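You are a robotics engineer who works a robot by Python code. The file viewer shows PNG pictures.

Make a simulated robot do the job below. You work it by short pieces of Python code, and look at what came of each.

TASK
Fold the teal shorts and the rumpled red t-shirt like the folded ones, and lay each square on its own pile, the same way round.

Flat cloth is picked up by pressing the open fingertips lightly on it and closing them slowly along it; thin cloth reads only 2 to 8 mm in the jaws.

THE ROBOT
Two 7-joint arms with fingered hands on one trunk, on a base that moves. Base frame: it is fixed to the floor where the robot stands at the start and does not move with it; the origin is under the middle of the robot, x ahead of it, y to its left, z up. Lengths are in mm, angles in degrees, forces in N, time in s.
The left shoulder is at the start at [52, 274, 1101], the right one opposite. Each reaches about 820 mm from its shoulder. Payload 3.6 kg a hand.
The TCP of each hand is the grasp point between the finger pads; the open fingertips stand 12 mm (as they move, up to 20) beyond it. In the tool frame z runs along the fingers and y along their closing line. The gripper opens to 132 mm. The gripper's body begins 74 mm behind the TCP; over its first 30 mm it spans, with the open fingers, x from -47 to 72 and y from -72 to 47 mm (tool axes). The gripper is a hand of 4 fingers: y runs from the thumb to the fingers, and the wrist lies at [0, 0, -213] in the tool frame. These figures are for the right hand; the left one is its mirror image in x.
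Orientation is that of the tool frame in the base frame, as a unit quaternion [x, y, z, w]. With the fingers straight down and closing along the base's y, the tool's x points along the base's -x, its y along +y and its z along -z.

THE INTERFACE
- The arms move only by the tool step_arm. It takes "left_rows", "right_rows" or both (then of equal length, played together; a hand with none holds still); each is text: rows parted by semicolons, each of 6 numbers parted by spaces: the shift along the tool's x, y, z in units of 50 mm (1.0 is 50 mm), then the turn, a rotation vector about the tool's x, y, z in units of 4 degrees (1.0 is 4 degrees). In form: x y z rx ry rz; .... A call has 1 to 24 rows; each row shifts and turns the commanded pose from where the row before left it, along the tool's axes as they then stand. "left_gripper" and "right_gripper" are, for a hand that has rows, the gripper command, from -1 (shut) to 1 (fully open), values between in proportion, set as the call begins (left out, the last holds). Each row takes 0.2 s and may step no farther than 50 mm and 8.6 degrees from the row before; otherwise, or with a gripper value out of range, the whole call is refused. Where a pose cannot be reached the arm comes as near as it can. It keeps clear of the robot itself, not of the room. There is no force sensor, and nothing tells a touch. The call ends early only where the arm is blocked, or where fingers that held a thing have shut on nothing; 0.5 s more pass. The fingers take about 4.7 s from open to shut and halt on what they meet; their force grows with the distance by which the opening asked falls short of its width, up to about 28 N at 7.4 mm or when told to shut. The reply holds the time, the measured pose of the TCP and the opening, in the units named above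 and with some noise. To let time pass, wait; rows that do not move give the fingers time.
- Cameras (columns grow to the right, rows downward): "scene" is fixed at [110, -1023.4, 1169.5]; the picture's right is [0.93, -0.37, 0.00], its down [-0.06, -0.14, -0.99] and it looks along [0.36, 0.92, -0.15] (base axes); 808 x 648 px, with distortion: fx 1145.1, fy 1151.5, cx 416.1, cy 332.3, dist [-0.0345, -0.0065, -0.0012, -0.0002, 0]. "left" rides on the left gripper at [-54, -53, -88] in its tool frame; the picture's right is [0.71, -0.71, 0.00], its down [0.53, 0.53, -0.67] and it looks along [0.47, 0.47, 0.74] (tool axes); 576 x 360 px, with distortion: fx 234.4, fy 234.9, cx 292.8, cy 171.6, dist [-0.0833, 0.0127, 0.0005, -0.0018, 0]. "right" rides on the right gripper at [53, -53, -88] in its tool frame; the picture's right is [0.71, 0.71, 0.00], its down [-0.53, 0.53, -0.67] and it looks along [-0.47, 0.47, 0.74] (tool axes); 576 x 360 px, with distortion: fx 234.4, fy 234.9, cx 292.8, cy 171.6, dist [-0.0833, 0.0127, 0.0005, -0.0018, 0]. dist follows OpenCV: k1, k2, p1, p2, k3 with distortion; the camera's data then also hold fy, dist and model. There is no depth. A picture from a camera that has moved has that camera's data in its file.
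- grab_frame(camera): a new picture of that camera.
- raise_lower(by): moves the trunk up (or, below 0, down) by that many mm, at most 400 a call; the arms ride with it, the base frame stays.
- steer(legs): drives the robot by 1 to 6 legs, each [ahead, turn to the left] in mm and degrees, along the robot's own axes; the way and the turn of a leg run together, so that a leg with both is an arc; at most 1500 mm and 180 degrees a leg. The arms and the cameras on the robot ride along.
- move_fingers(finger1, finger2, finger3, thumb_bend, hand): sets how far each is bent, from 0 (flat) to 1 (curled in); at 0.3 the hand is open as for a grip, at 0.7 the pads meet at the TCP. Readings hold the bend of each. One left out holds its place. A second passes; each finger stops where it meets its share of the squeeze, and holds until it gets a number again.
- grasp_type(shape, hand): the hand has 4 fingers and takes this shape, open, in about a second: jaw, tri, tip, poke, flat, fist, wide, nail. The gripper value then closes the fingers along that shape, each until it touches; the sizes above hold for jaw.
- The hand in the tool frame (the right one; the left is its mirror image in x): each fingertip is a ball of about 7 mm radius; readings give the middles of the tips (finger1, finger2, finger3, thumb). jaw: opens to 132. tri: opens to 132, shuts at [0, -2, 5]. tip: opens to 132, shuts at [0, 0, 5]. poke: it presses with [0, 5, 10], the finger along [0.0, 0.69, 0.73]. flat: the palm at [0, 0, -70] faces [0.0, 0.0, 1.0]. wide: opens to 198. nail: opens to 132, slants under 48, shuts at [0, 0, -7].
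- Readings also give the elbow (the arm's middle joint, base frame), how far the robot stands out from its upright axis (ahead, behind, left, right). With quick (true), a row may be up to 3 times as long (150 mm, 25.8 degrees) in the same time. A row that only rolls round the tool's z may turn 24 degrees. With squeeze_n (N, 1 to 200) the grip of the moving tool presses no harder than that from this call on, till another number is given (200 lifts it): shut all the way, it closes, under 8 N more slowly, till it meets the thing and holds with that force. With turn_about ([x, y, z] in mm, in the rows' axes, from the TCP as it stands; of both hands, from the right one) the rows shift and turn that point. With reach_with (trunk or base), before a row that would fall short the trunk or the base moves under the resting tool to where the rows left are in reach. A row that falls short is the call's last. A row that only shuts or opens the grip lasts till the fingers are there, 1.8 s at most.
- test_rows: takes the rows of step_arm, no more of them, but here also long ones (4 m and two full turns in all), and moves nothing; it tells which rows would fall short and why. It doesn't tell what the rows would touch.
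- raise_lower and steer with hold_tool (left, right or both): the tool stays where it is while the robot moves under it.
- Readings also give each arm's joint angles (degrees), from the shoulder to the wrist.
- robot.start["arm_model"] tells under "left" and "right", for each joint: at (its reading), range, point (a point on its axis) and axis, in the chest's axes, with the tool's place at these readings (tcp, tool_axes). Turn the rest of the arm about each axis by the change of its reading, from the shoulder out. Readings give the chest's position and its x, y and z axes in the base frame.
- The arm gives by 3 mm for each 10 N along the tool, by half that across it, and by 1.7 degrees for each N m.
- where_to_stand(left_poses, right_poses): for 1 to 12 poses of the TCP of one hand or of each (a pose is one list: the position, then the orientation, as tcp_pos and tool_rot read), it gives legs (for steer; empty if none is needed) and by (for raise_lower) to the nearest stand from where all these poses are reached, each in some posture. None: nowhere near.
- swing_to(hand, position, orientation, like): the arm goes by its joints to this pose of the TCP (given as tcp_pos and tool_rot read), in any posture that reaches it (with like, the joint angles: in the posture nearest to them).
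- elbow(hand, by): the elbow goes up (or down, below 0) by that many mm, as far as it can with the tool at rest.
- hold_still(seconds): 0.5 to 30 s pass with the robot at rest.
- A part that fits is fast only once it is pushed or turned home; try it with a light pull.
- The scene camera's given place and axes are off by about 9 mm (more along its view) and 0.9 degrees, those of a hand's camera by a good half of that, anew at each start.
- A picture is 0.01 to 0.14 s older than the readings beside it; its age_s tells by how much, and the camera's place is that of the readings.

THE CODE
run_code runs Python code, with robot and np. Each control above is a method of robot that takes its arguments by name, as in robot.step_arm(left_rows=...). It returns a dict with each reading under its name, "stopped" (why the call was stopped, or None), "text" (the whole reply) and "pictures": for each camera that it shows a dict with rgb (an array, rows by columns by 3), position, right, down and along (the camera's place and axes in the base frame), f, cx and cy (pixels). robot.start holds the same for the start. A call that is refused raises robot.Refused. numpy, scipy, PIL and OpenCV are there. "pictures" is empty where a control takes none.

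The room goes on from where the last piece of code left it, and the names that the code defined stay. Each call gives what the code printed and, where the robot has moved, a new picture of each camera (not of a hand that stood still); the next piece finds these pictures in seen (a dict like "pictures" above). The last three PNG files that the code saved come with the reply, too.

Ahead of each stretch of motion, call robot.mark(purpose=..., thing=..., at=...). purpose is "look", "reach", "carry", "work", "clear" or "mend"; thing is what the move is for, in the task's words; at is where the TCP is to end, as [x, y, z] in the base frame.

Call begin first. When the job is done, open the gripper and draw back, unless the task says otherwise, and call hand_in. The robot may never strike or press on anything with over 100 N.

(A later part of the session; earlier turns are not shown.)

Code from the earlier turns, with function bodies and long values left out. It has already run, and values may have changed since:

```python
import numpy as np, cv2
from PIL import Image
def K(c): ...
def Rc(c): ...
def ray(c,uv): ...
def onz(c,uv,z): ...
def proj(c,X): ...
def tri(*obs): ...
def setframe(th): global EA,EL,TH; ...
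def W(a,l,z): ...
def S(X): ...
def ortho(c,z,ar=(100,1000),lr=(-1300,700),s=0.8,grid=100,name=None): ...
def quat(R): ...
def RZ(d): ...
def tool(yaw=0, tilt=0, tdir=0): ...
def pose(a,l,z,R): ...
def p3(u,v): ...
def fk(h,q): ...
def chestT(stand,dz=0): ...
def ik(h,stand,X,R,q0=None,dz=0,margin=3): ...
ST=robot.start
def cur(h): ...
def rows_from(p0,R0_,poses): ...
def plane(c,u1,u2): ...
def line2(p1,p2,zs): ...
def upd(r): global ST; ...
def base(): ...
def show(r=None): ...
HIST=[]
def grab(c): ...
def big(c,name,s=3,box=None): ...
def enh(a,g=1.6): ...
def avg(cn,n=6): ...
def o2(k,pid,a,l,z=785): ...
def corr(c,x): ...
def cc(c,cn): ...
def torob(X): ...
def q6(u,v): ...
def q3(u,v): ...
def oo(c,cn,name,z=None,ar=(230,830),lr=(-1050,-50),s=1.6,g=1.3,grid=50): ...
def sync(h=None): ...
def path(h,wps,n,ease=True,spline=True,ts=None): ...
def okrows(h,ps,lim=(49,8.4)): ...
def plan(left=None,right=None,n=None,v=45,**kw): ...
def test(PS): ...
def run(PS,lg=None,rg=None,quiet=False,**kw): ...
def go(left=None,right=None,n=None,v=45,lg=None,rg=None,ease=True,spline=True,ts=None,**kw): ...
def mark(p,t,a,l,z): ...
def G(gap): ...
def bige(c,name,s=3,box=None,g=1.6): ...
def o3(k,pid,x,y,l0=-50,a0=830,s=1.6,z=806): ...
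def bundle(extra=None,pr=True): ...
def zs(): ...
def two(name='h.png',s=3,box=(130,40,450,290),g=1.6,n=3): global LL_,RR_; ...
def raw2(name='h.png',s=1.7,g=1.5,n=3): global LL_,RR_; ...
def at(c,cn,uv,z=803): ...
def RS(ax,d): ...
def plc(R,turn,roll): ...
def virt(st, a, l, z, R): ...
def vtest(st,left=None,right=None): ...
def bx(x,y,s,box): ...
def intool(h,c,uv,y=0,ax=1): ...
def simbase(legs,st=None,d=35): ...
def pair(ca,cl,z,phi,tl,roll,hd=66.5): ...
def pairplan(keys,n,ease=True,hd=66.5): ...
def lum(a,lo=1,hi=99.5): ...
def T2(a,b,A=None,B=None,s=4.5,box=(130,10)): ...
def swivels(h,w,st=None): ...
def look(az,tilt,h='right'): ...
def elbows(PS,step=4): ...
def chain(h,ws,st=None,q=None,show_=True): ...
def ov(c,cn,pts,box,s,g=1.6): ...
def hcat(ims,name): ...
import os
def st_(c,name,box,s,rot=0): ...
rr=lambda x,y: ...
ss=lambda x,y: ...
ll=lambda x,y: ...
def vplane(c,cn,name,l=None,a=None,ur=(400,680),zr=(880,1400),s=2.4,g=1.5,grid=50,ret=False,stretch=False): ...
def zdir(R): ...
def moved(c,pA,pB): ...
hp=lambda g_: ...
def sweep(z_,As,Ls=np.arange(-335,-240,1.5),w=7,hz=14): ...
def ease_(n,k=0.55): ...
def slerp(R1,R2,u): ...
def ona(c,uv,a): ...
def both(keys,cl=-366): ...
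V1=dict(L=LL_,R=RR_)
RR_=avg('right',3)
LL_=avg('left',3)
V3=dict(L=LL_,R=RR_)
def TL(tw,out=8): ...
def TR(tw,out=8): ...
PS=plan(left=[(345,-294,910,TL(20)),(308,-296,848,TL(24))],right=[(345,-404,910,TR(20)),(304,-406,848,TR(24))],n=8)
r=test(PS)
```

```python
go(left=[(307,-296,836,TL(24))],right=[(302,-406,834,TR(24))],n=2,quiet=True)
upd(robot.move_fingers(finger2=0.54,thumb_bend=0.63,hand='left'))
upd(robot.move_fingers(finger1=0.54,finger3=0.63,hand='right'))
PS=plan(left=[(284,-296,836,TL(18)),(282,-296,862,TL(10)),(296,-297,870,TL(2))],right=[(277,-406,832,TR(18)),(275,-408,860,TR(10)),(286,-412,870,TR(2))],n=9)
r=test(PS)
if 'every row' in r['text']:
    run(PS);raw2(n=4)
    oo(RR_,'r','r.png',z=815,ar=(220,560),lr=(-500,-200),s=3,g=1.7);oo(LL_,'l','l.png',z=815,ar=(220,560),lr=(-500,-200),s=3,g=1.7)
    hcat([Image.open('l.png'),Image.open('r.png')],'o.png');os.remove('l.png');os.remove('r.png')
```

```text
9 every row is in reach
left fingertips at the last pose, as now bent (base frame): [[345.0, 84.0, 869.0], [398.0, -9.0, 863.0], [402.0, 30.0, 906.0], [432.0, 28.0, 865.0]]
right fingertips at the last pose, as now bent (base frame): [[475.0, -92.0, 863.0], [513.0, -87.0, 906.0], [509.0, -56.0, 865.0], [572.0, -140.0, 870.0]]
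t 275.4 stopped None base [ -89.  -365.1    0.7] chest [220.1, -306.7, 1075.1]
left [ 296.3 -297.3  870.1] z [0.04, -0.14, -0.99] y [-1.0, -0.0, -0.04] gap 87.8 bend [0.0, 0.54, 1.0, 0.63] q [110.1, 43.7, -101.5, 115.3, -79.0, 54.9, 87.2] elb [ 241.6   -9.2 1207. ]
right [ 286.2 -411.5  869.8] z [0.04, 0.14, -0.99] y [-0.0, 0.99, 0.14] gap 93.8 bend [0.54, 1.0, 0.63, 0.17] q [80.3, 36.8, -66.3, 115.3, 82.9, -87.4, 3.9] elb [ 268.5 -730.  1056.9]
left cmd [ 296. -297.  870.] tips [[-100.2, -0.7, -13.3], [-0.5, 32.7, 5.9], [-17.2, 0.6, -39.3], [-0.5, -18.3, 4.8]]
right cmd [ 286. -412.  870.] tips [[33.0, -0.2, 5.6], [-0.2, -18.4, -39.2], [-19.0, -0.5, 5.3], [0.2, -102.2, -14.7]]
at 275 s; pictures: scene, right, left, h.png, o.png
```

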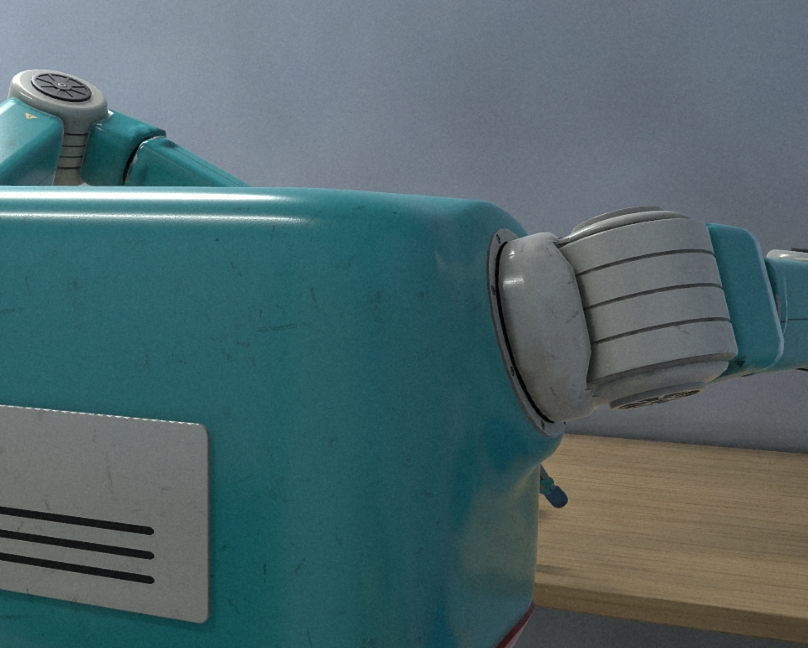

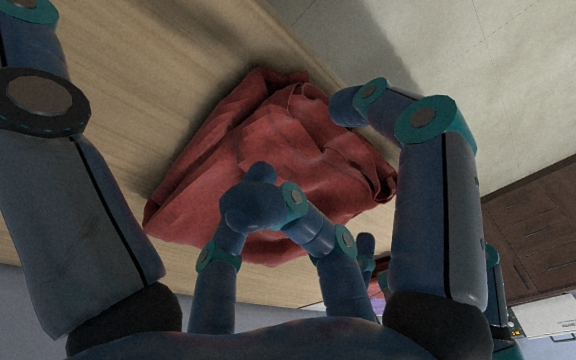

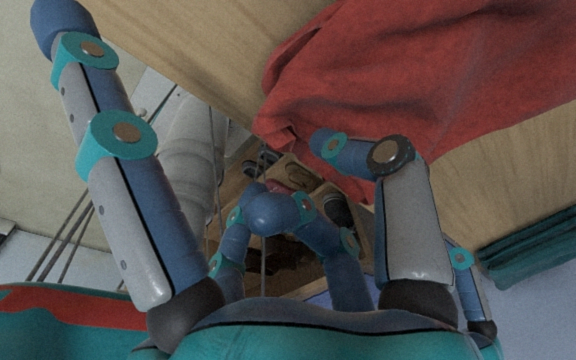

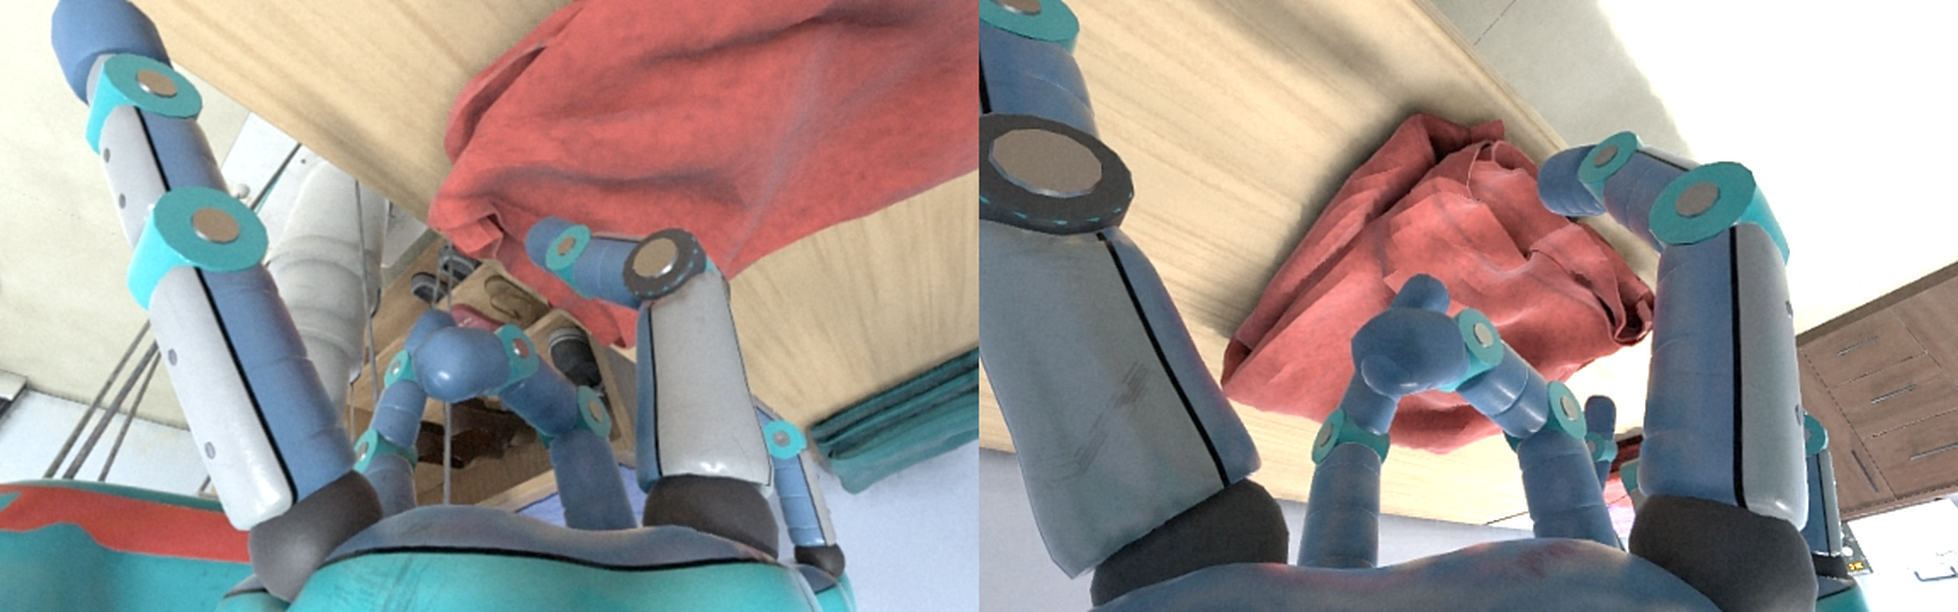

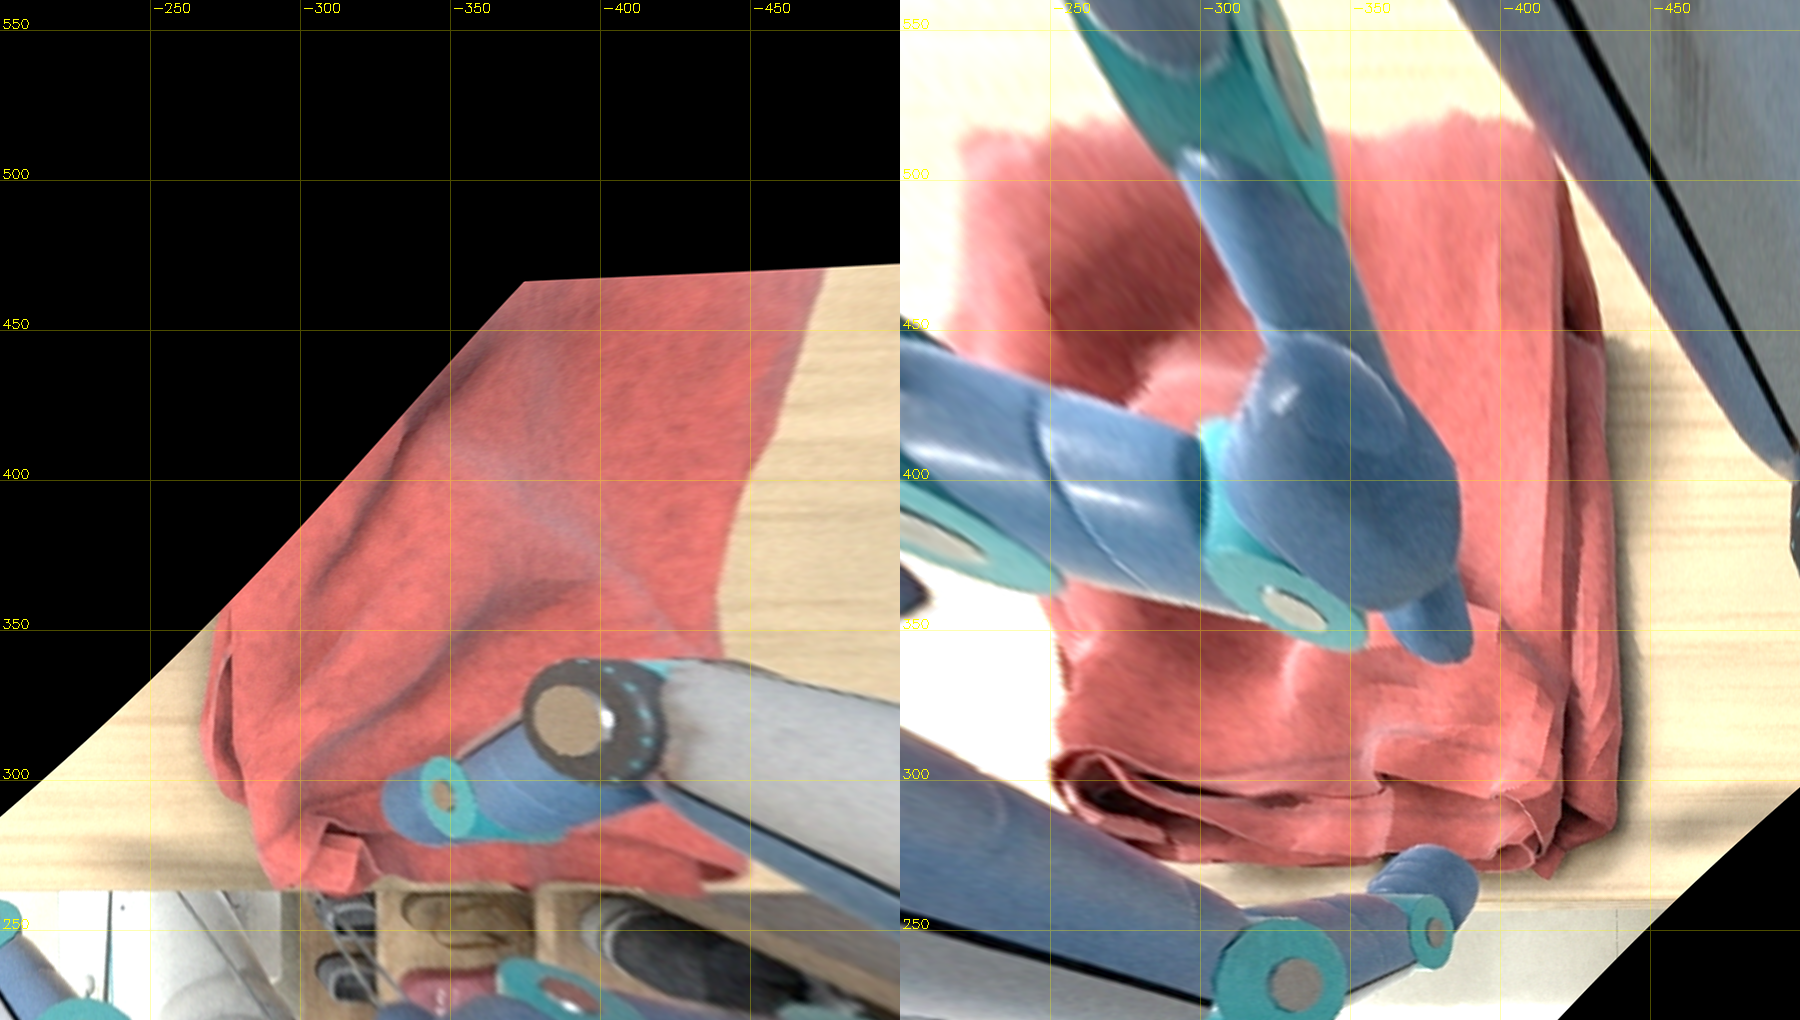

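```python
RR_=avg('right',12);LL_=avg('left',12)
bige(RR_,'r.png',6.5,(200,50,420,240),1.9);bige(LL_,'l.png',7,(220,40,400,220),1.9)
print(S(cc(RR_,'r')['position']),S(cc(LL_,'l')['position']))
ims=[]
for c,cn in ((V1['L'],'l'),(HIST[6][1],'l'),(V3['L'],'l')):
    oo(c,cn,'t.png',z=850,ar=(260,560),lr=(-110,140),s=2.5,g=1.15,grid=50);ims.append(Image.open('t.png').copy())
os.remove('t.png');hcat(ims,'o.png')
```

```text
[ 236.5 -471.8  942. ] [ 343.2 -229.8  952.1]
at 275 s; pictures: r.png, l.png, o.png
```

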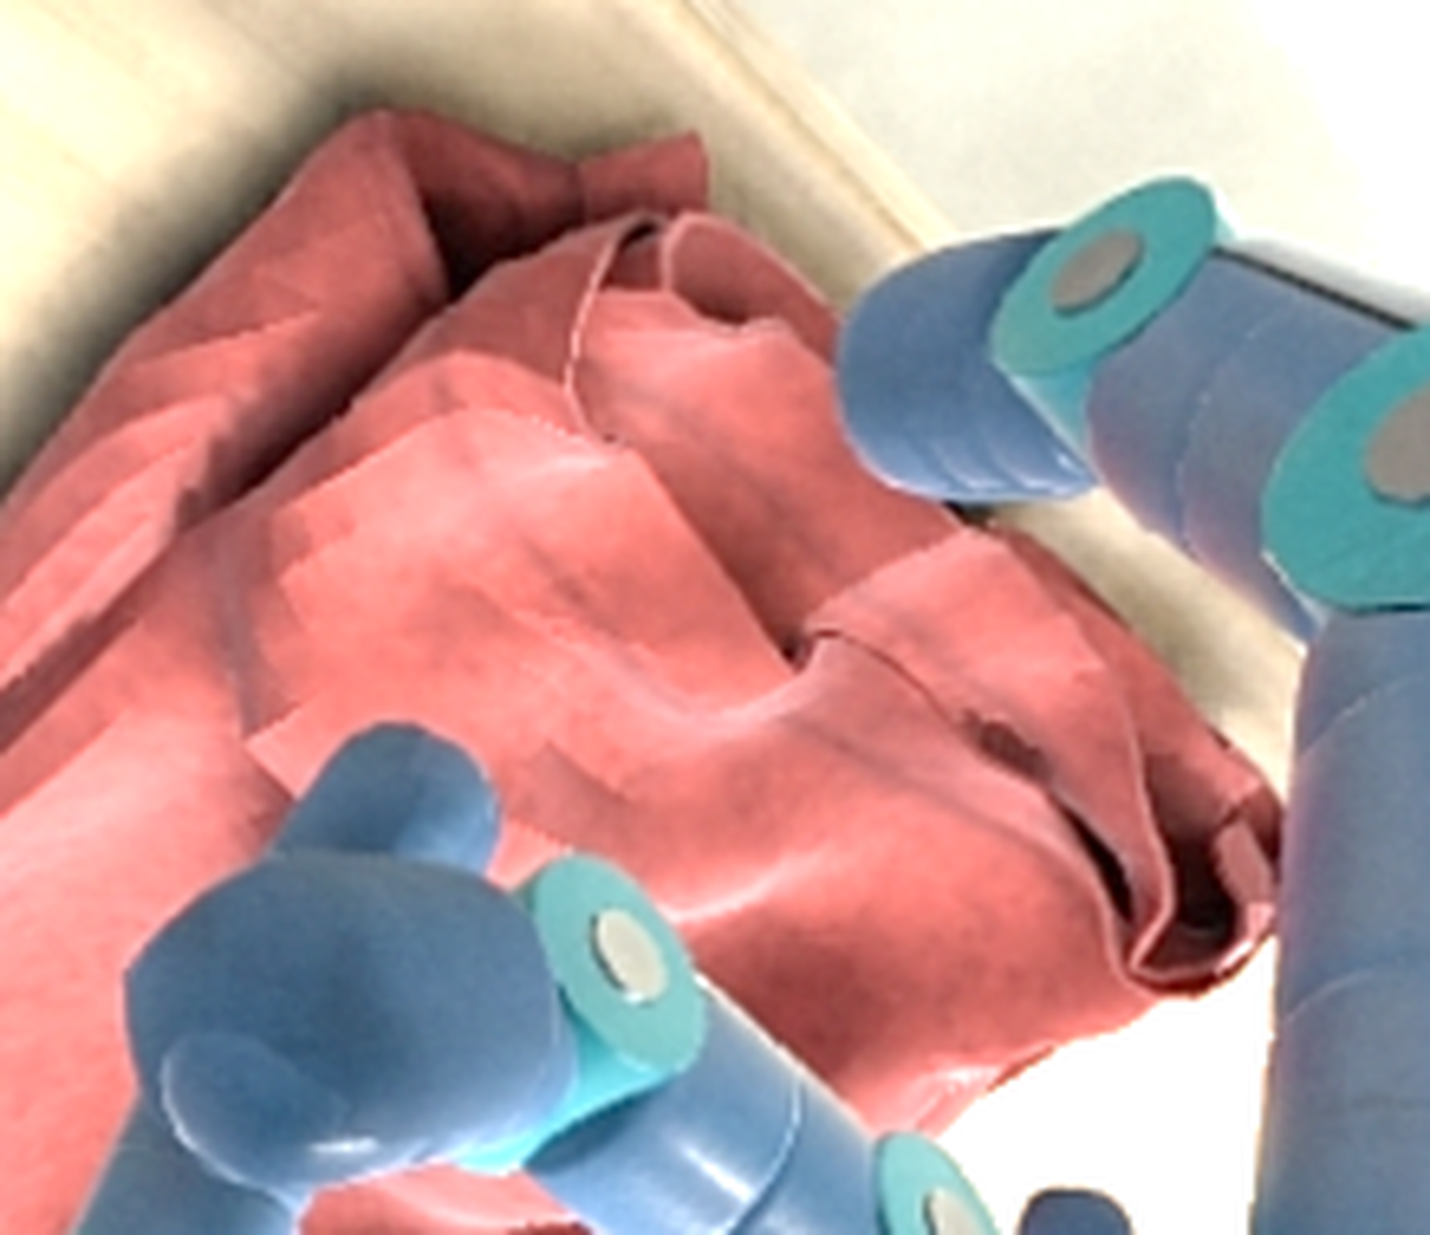

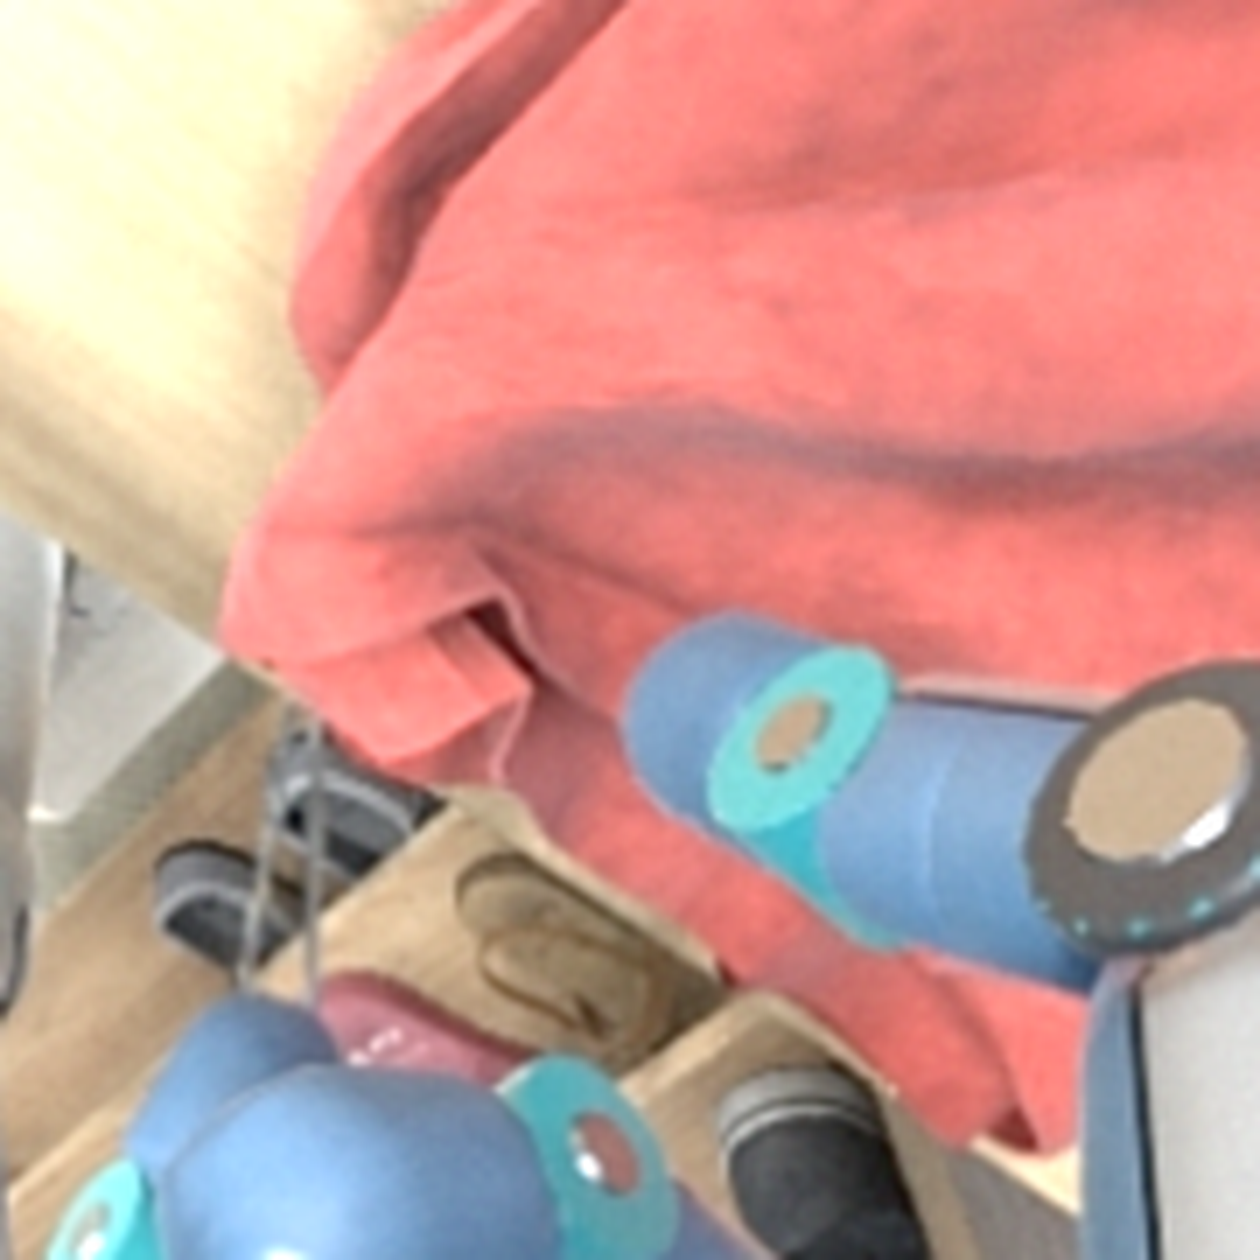

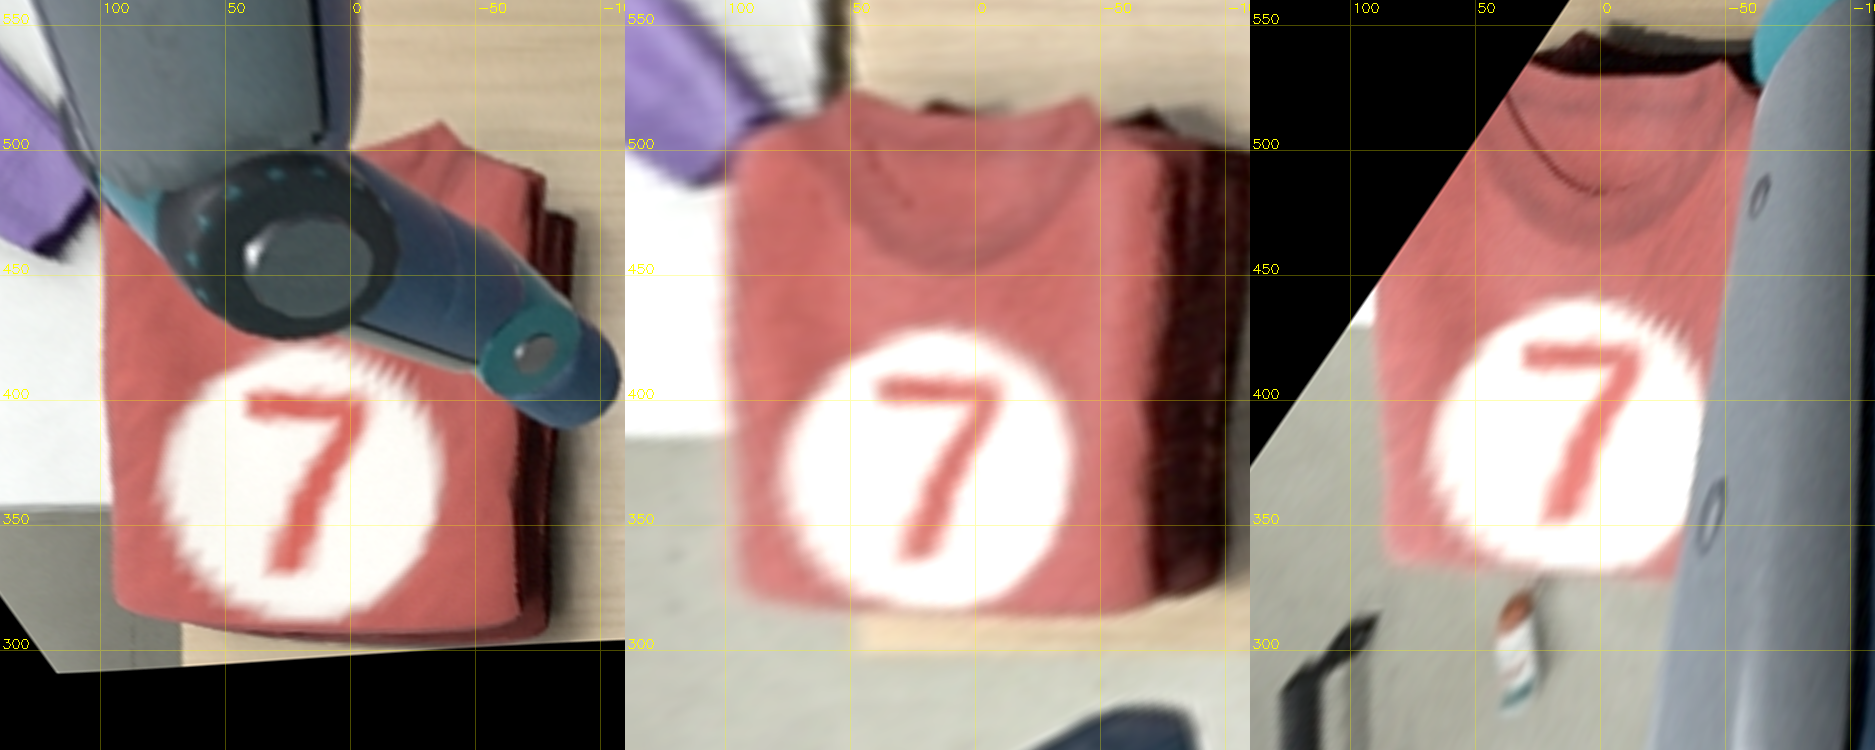

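```python
mark('reach','red t-shirt',291,-404,812)
upd(robot.move_fingers(finger2=0.54,thumb_bend=0.54,hand='left'))
upd(robot.move_fingers(finger1=0.545,finger3=0.545,hand='right'))
go(left=[(293,-298,845,TL(4,7)),(294,-298,812.5,TL(4,7))],right=[(290,-405,845,TR(4,7)),(291,-405,812.5,TR(4,7))],n=6)
two(g=1.9,box=(170,40,450,260),s=3.4)
for h in ('left','right'):
    p,R=cur(h);print([S(p+R@np.array(t)) for t in ST[h+'_fingertips']])
```

```text
t 278.9 stopped None base [ -89.  -365.1    0.7] chest [219.8, -307.4, 1074.3]
left [ 294.4 -298.8  816. ] z [0.07, -0.12, -0.99] y [-1.0, 0.01, -0.07] gap 91.6 bend [0.0, 0.54, 1.0, 0.54] q [106.9, 38.8, -106.8, 114.9, -89.0, 50.0, 93.5] elb [ 254.9  -28.1 1181.9]
right [ 292.  -404.7  816.2] z [0.08, 0.12, -0.99] y [-0.01, 0.99, 0.12] gap 93.9 bend [0.54, 1.0, 0.55, 0.17] q [77.4, 34.0, -72.7, 113.1, 74.2, -83.3, 4.3] elb [ 268.1 -720.9 1033. ]
left cmd [ 294.  -298.   812.5] tips [[-100.2, -0.7, -13.3], [0.3, 33.3, 5.3], [-17.2, 0.6, -39.3], [0.2, -33.5, 4.9]]
right cmd [ 291.  -405.   812.5] tips [[33.0, -0.2, 5.6], [-0.2, -18.4, -39.2], [-33.4, -0.4, 3.5], [0.2, -102.2, -14.7]]
[array([ 295.7, -197.8,  816.9]), array([ 261.6, -299.6,  808.5]), array([ 291.5, -276.9,  852.8]), array([ 328.2, -299.8,  813.5])]
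[array([ 259.5, -404.2,  808. ]), array([ 289.3, -427.8,  852.7]), array([ 325.6, -404.6,  815.4]), array([ 291.7, -507.9,  818.1])]
at 280 s; pictures: scene, right, left, h.png
```

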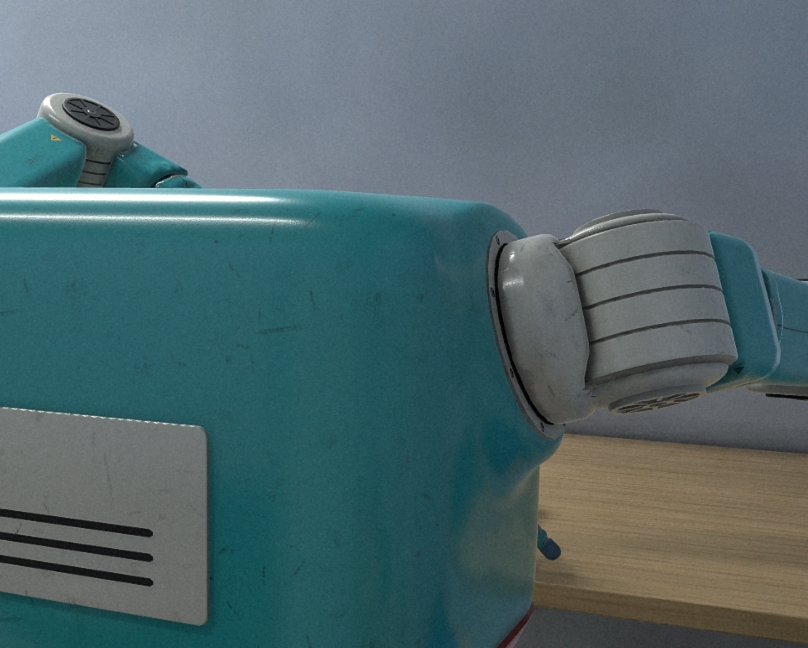

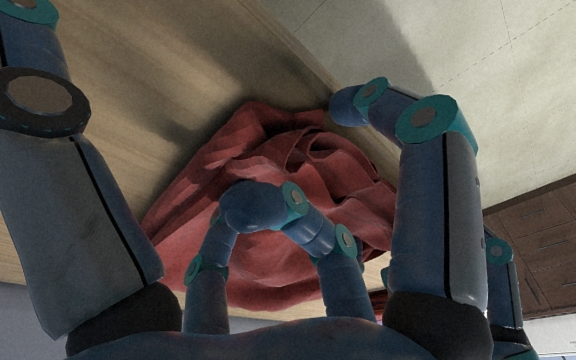

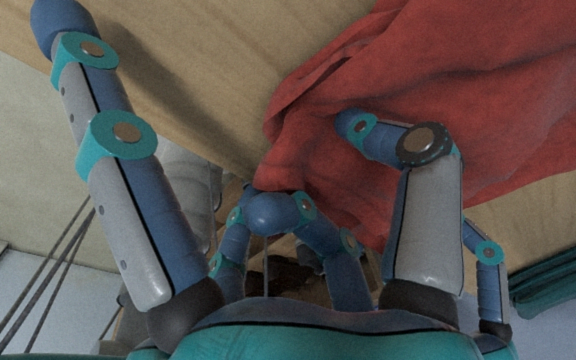

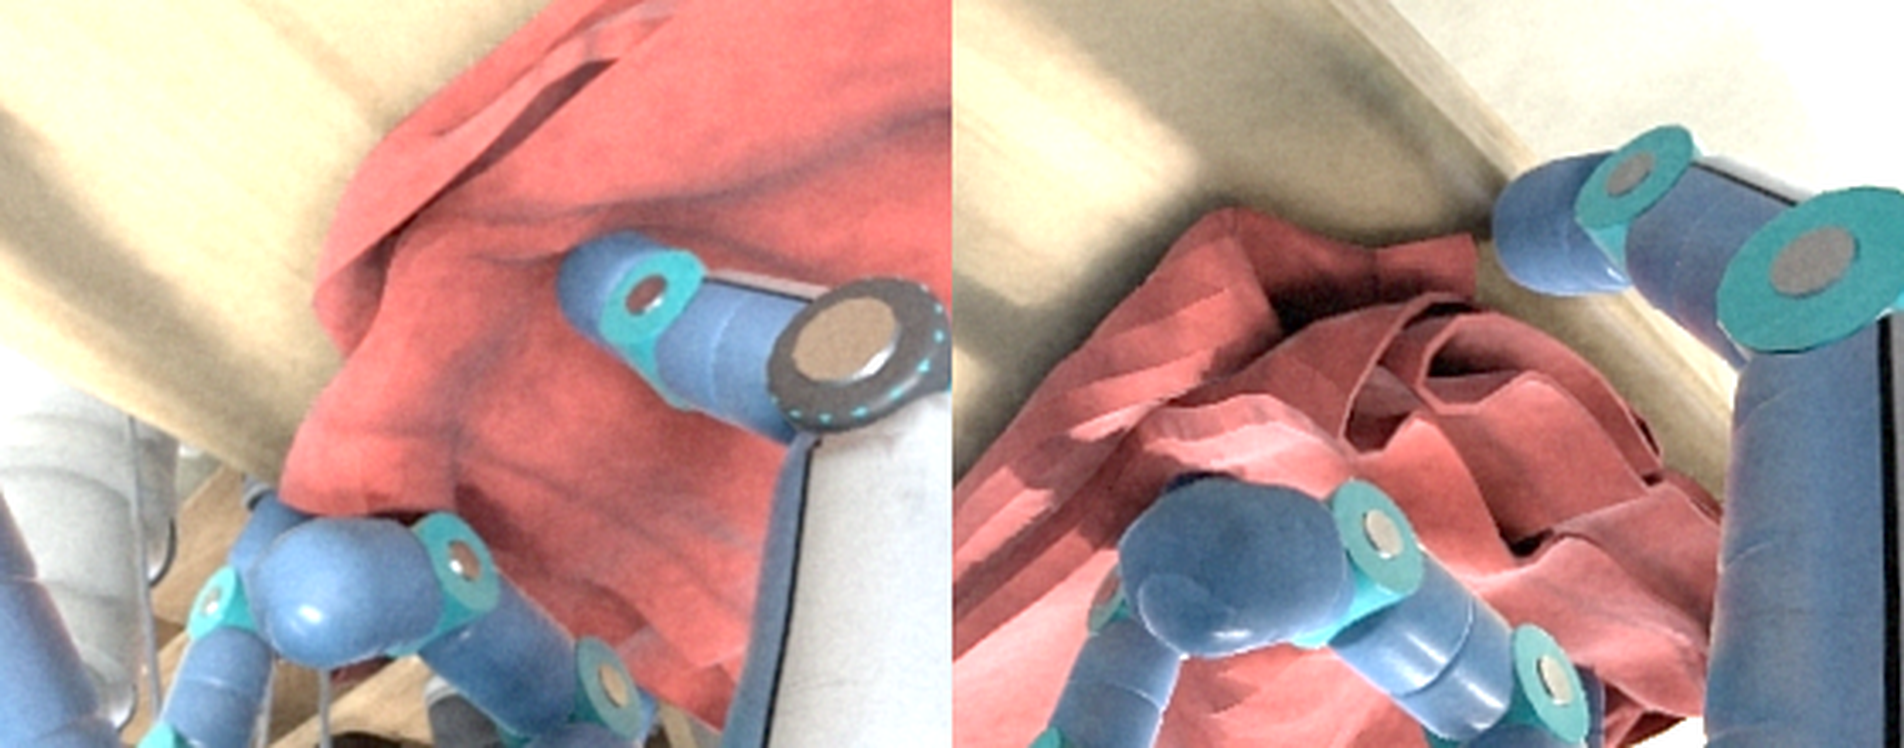

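```python
r=upd(robot.move_fingers(finger2=0.63,thumb_bend=0.63,hand='left'))
r=upd(robot.move_fingers(finger1=0.63,finger3=0.63,hand='right'));print(r['left_fingertips'],r['right_fingertips'])
two(name='o.png',g=1.9,box=(170,40,450,260),s=3.4)
r=upd(robot.move_fingers(finger2=0.8,thumb_bend=0.8,hand='left'))
r=upd(robot.move_fingers(finger1=0.8,finger3=0.8,hand='right'));print(r['left_fingertips'],r['right_fingertips'])
two(g=1.9,box=(170,40,450,260),s=3.4)
```

```text
[[-100.2, -0.7, -13.3], [0.2, 12.6, 7.6], [-17.2, 0.6, -39.3], [-0.3, -18.0, 4.7]] [[30.6, 0.0, 8.8], [-0.2, -18.4, -39.2], [-22.3, 0.2, 4.8], [0.2, -102.2, -14.7]]
[[-100.2, -0.7, -13.3], [0.2, 12.1, 4.9], [-17.2, 0.6, -39.3], [0.1, -3.2, 1.9]] [[28.0, 0.3, 8.1], [-0.2, -18.4, -39.2], [2.3, 0.3, -5.6], [0.2, -102.2, -14.7]]
at 286 s; pictures: scene, right, left, o.png, h.png
```

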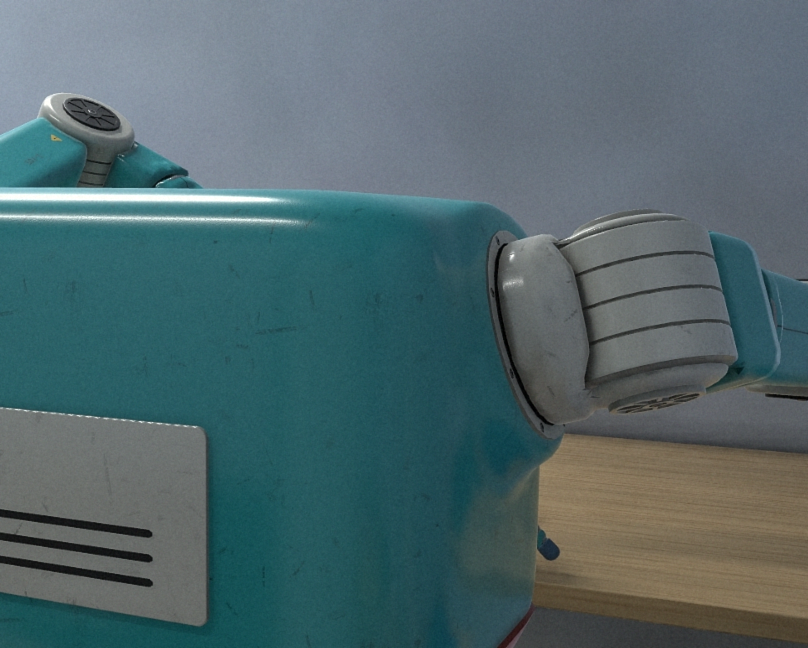

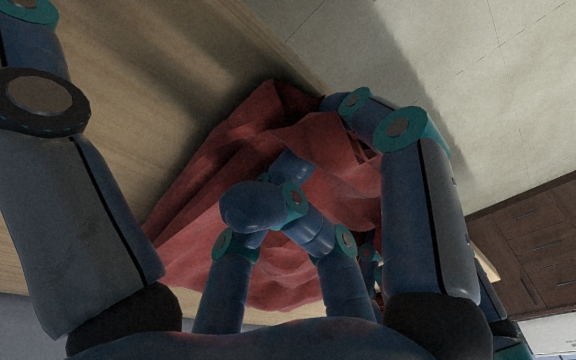

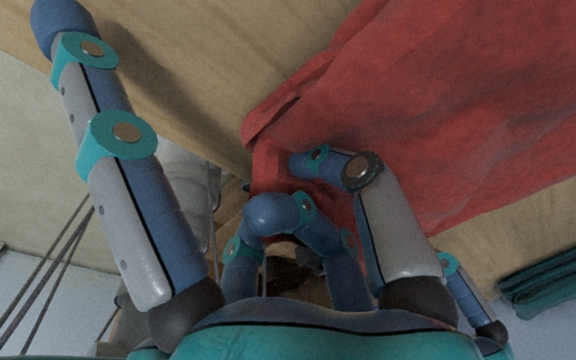

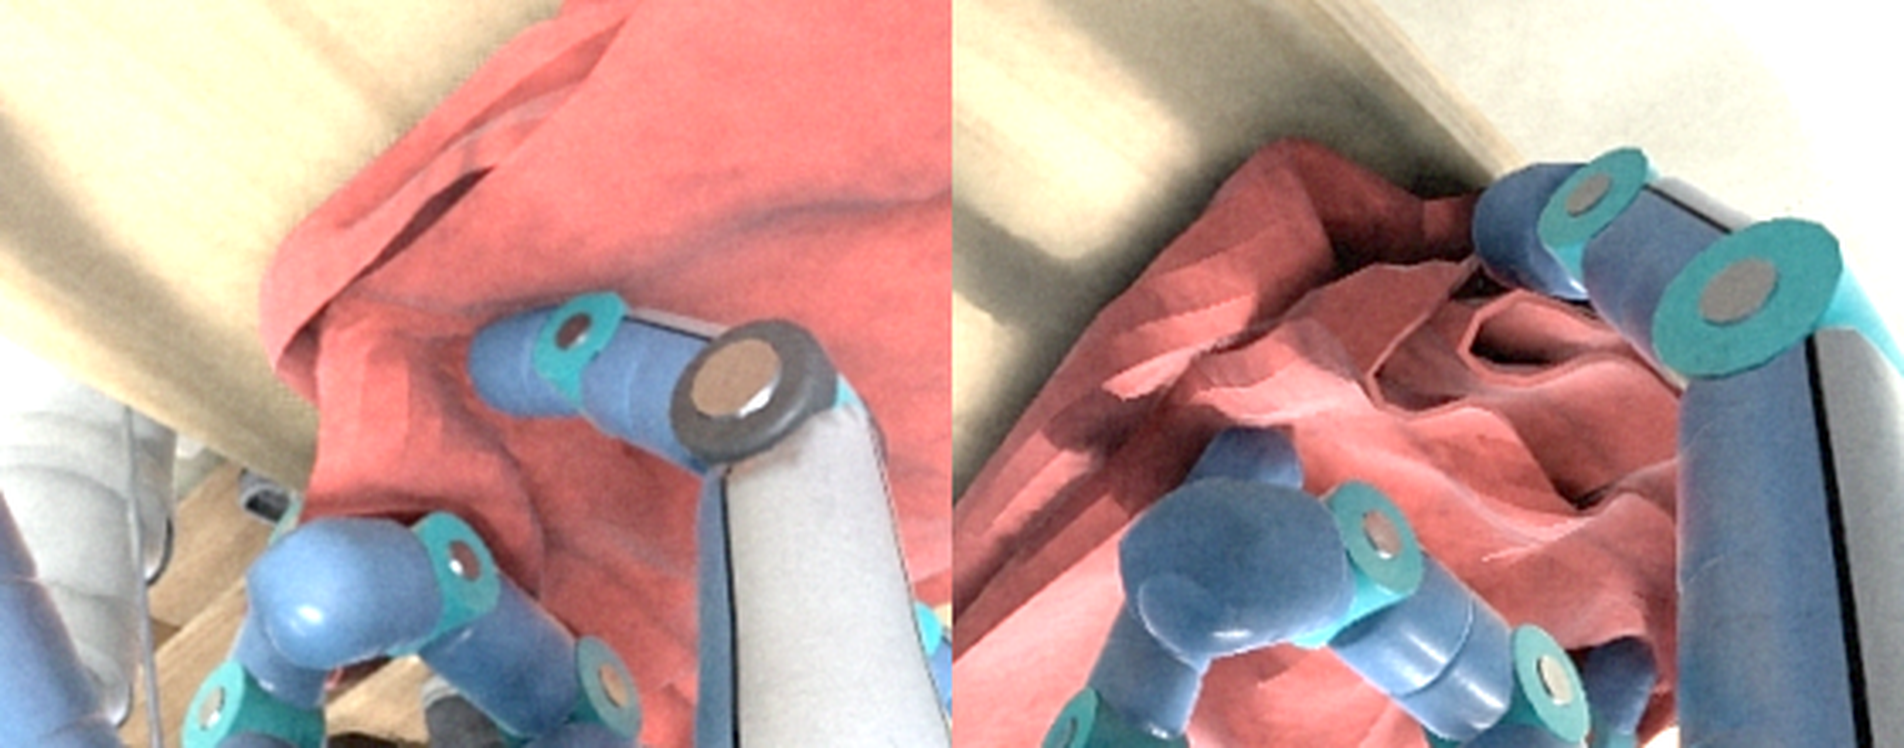

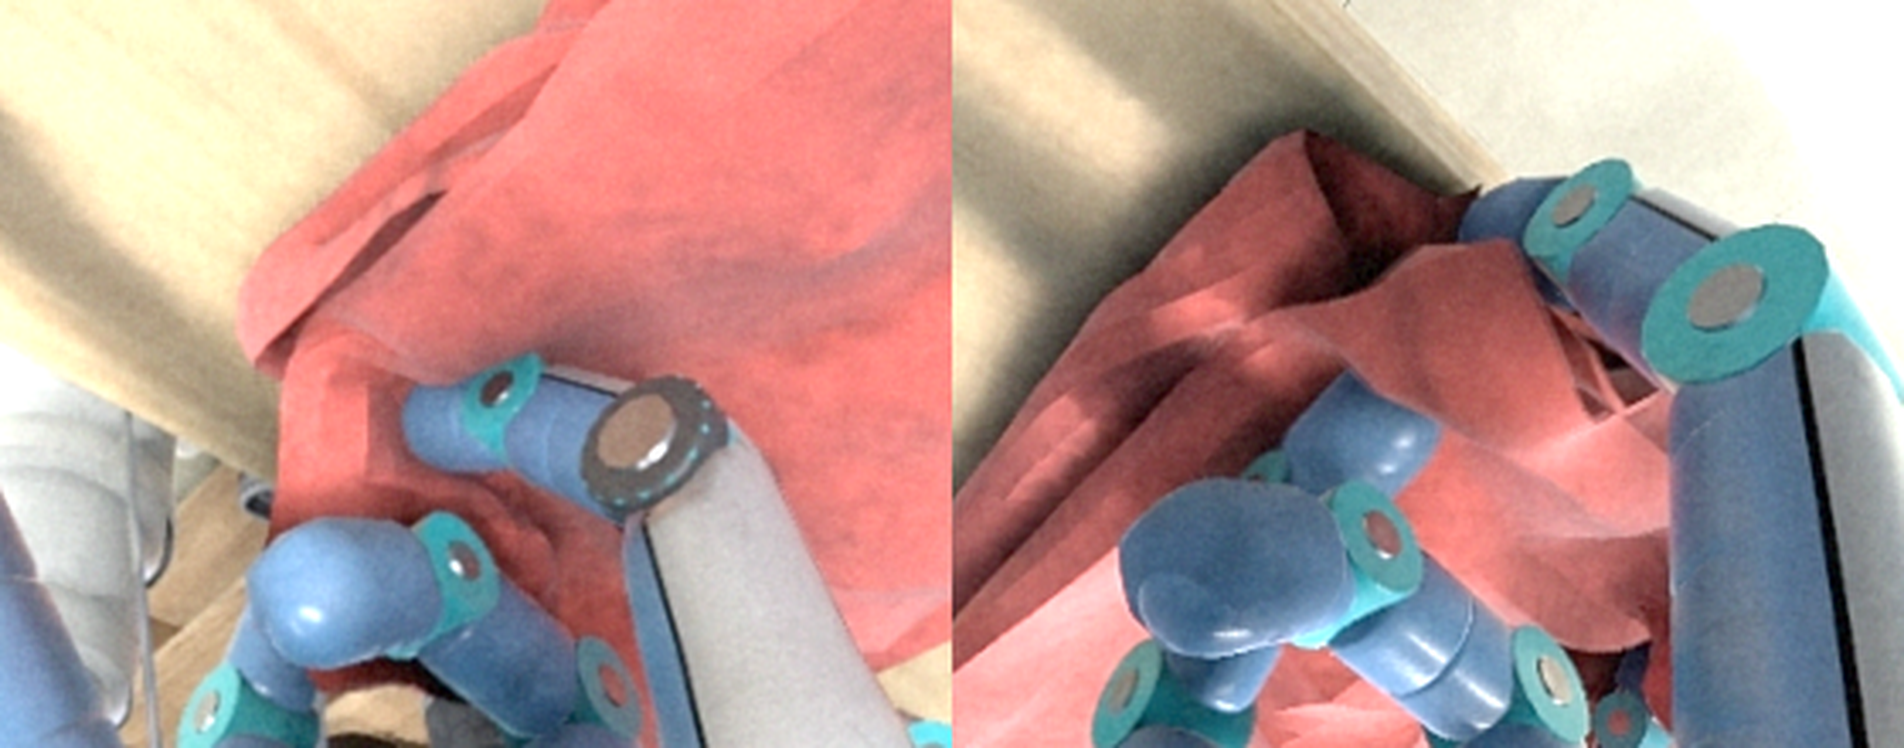

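```python
raw2('h.png',s=1.7,g=1.5,n=4)
two('h2.png',s=3,g=1.6,n=4)
c=avg('scene',3);Image.fromarray(c['rgb']).save('sc.png')
show()
```

```text
t 285.6 stopped None base [ -89.  -365.1    0.7] chest [219.1, -308.0, 1074.1]
left [ 293.9 -299.4  815.5] z [0.07, -0.12, -0.99] y [-1.0, -0.0, -0.07] gap 85.8 bend [0.0, 0.66, 1.0, 0.71] q [107.0, 38.7, -106.9, 115.0, -89.5, 50.0, 94.3] elb [ 254.9  -29.9 1182. ]
right [ 287.6 -404.1  817.3] z [0.06, 0.13, -0.99] y [-0.01, 0.99, 0.13] gap 93.0 bend [0.56, 1.0, 0.78, 0.17] q [77.4, 33.9, -72.3, 112.9, 75.8, -83.5, 3.8] elb [ 268.2 -720.6 1033. ]
at 286 s; pictures: h.png, h2.png, sc.png
```

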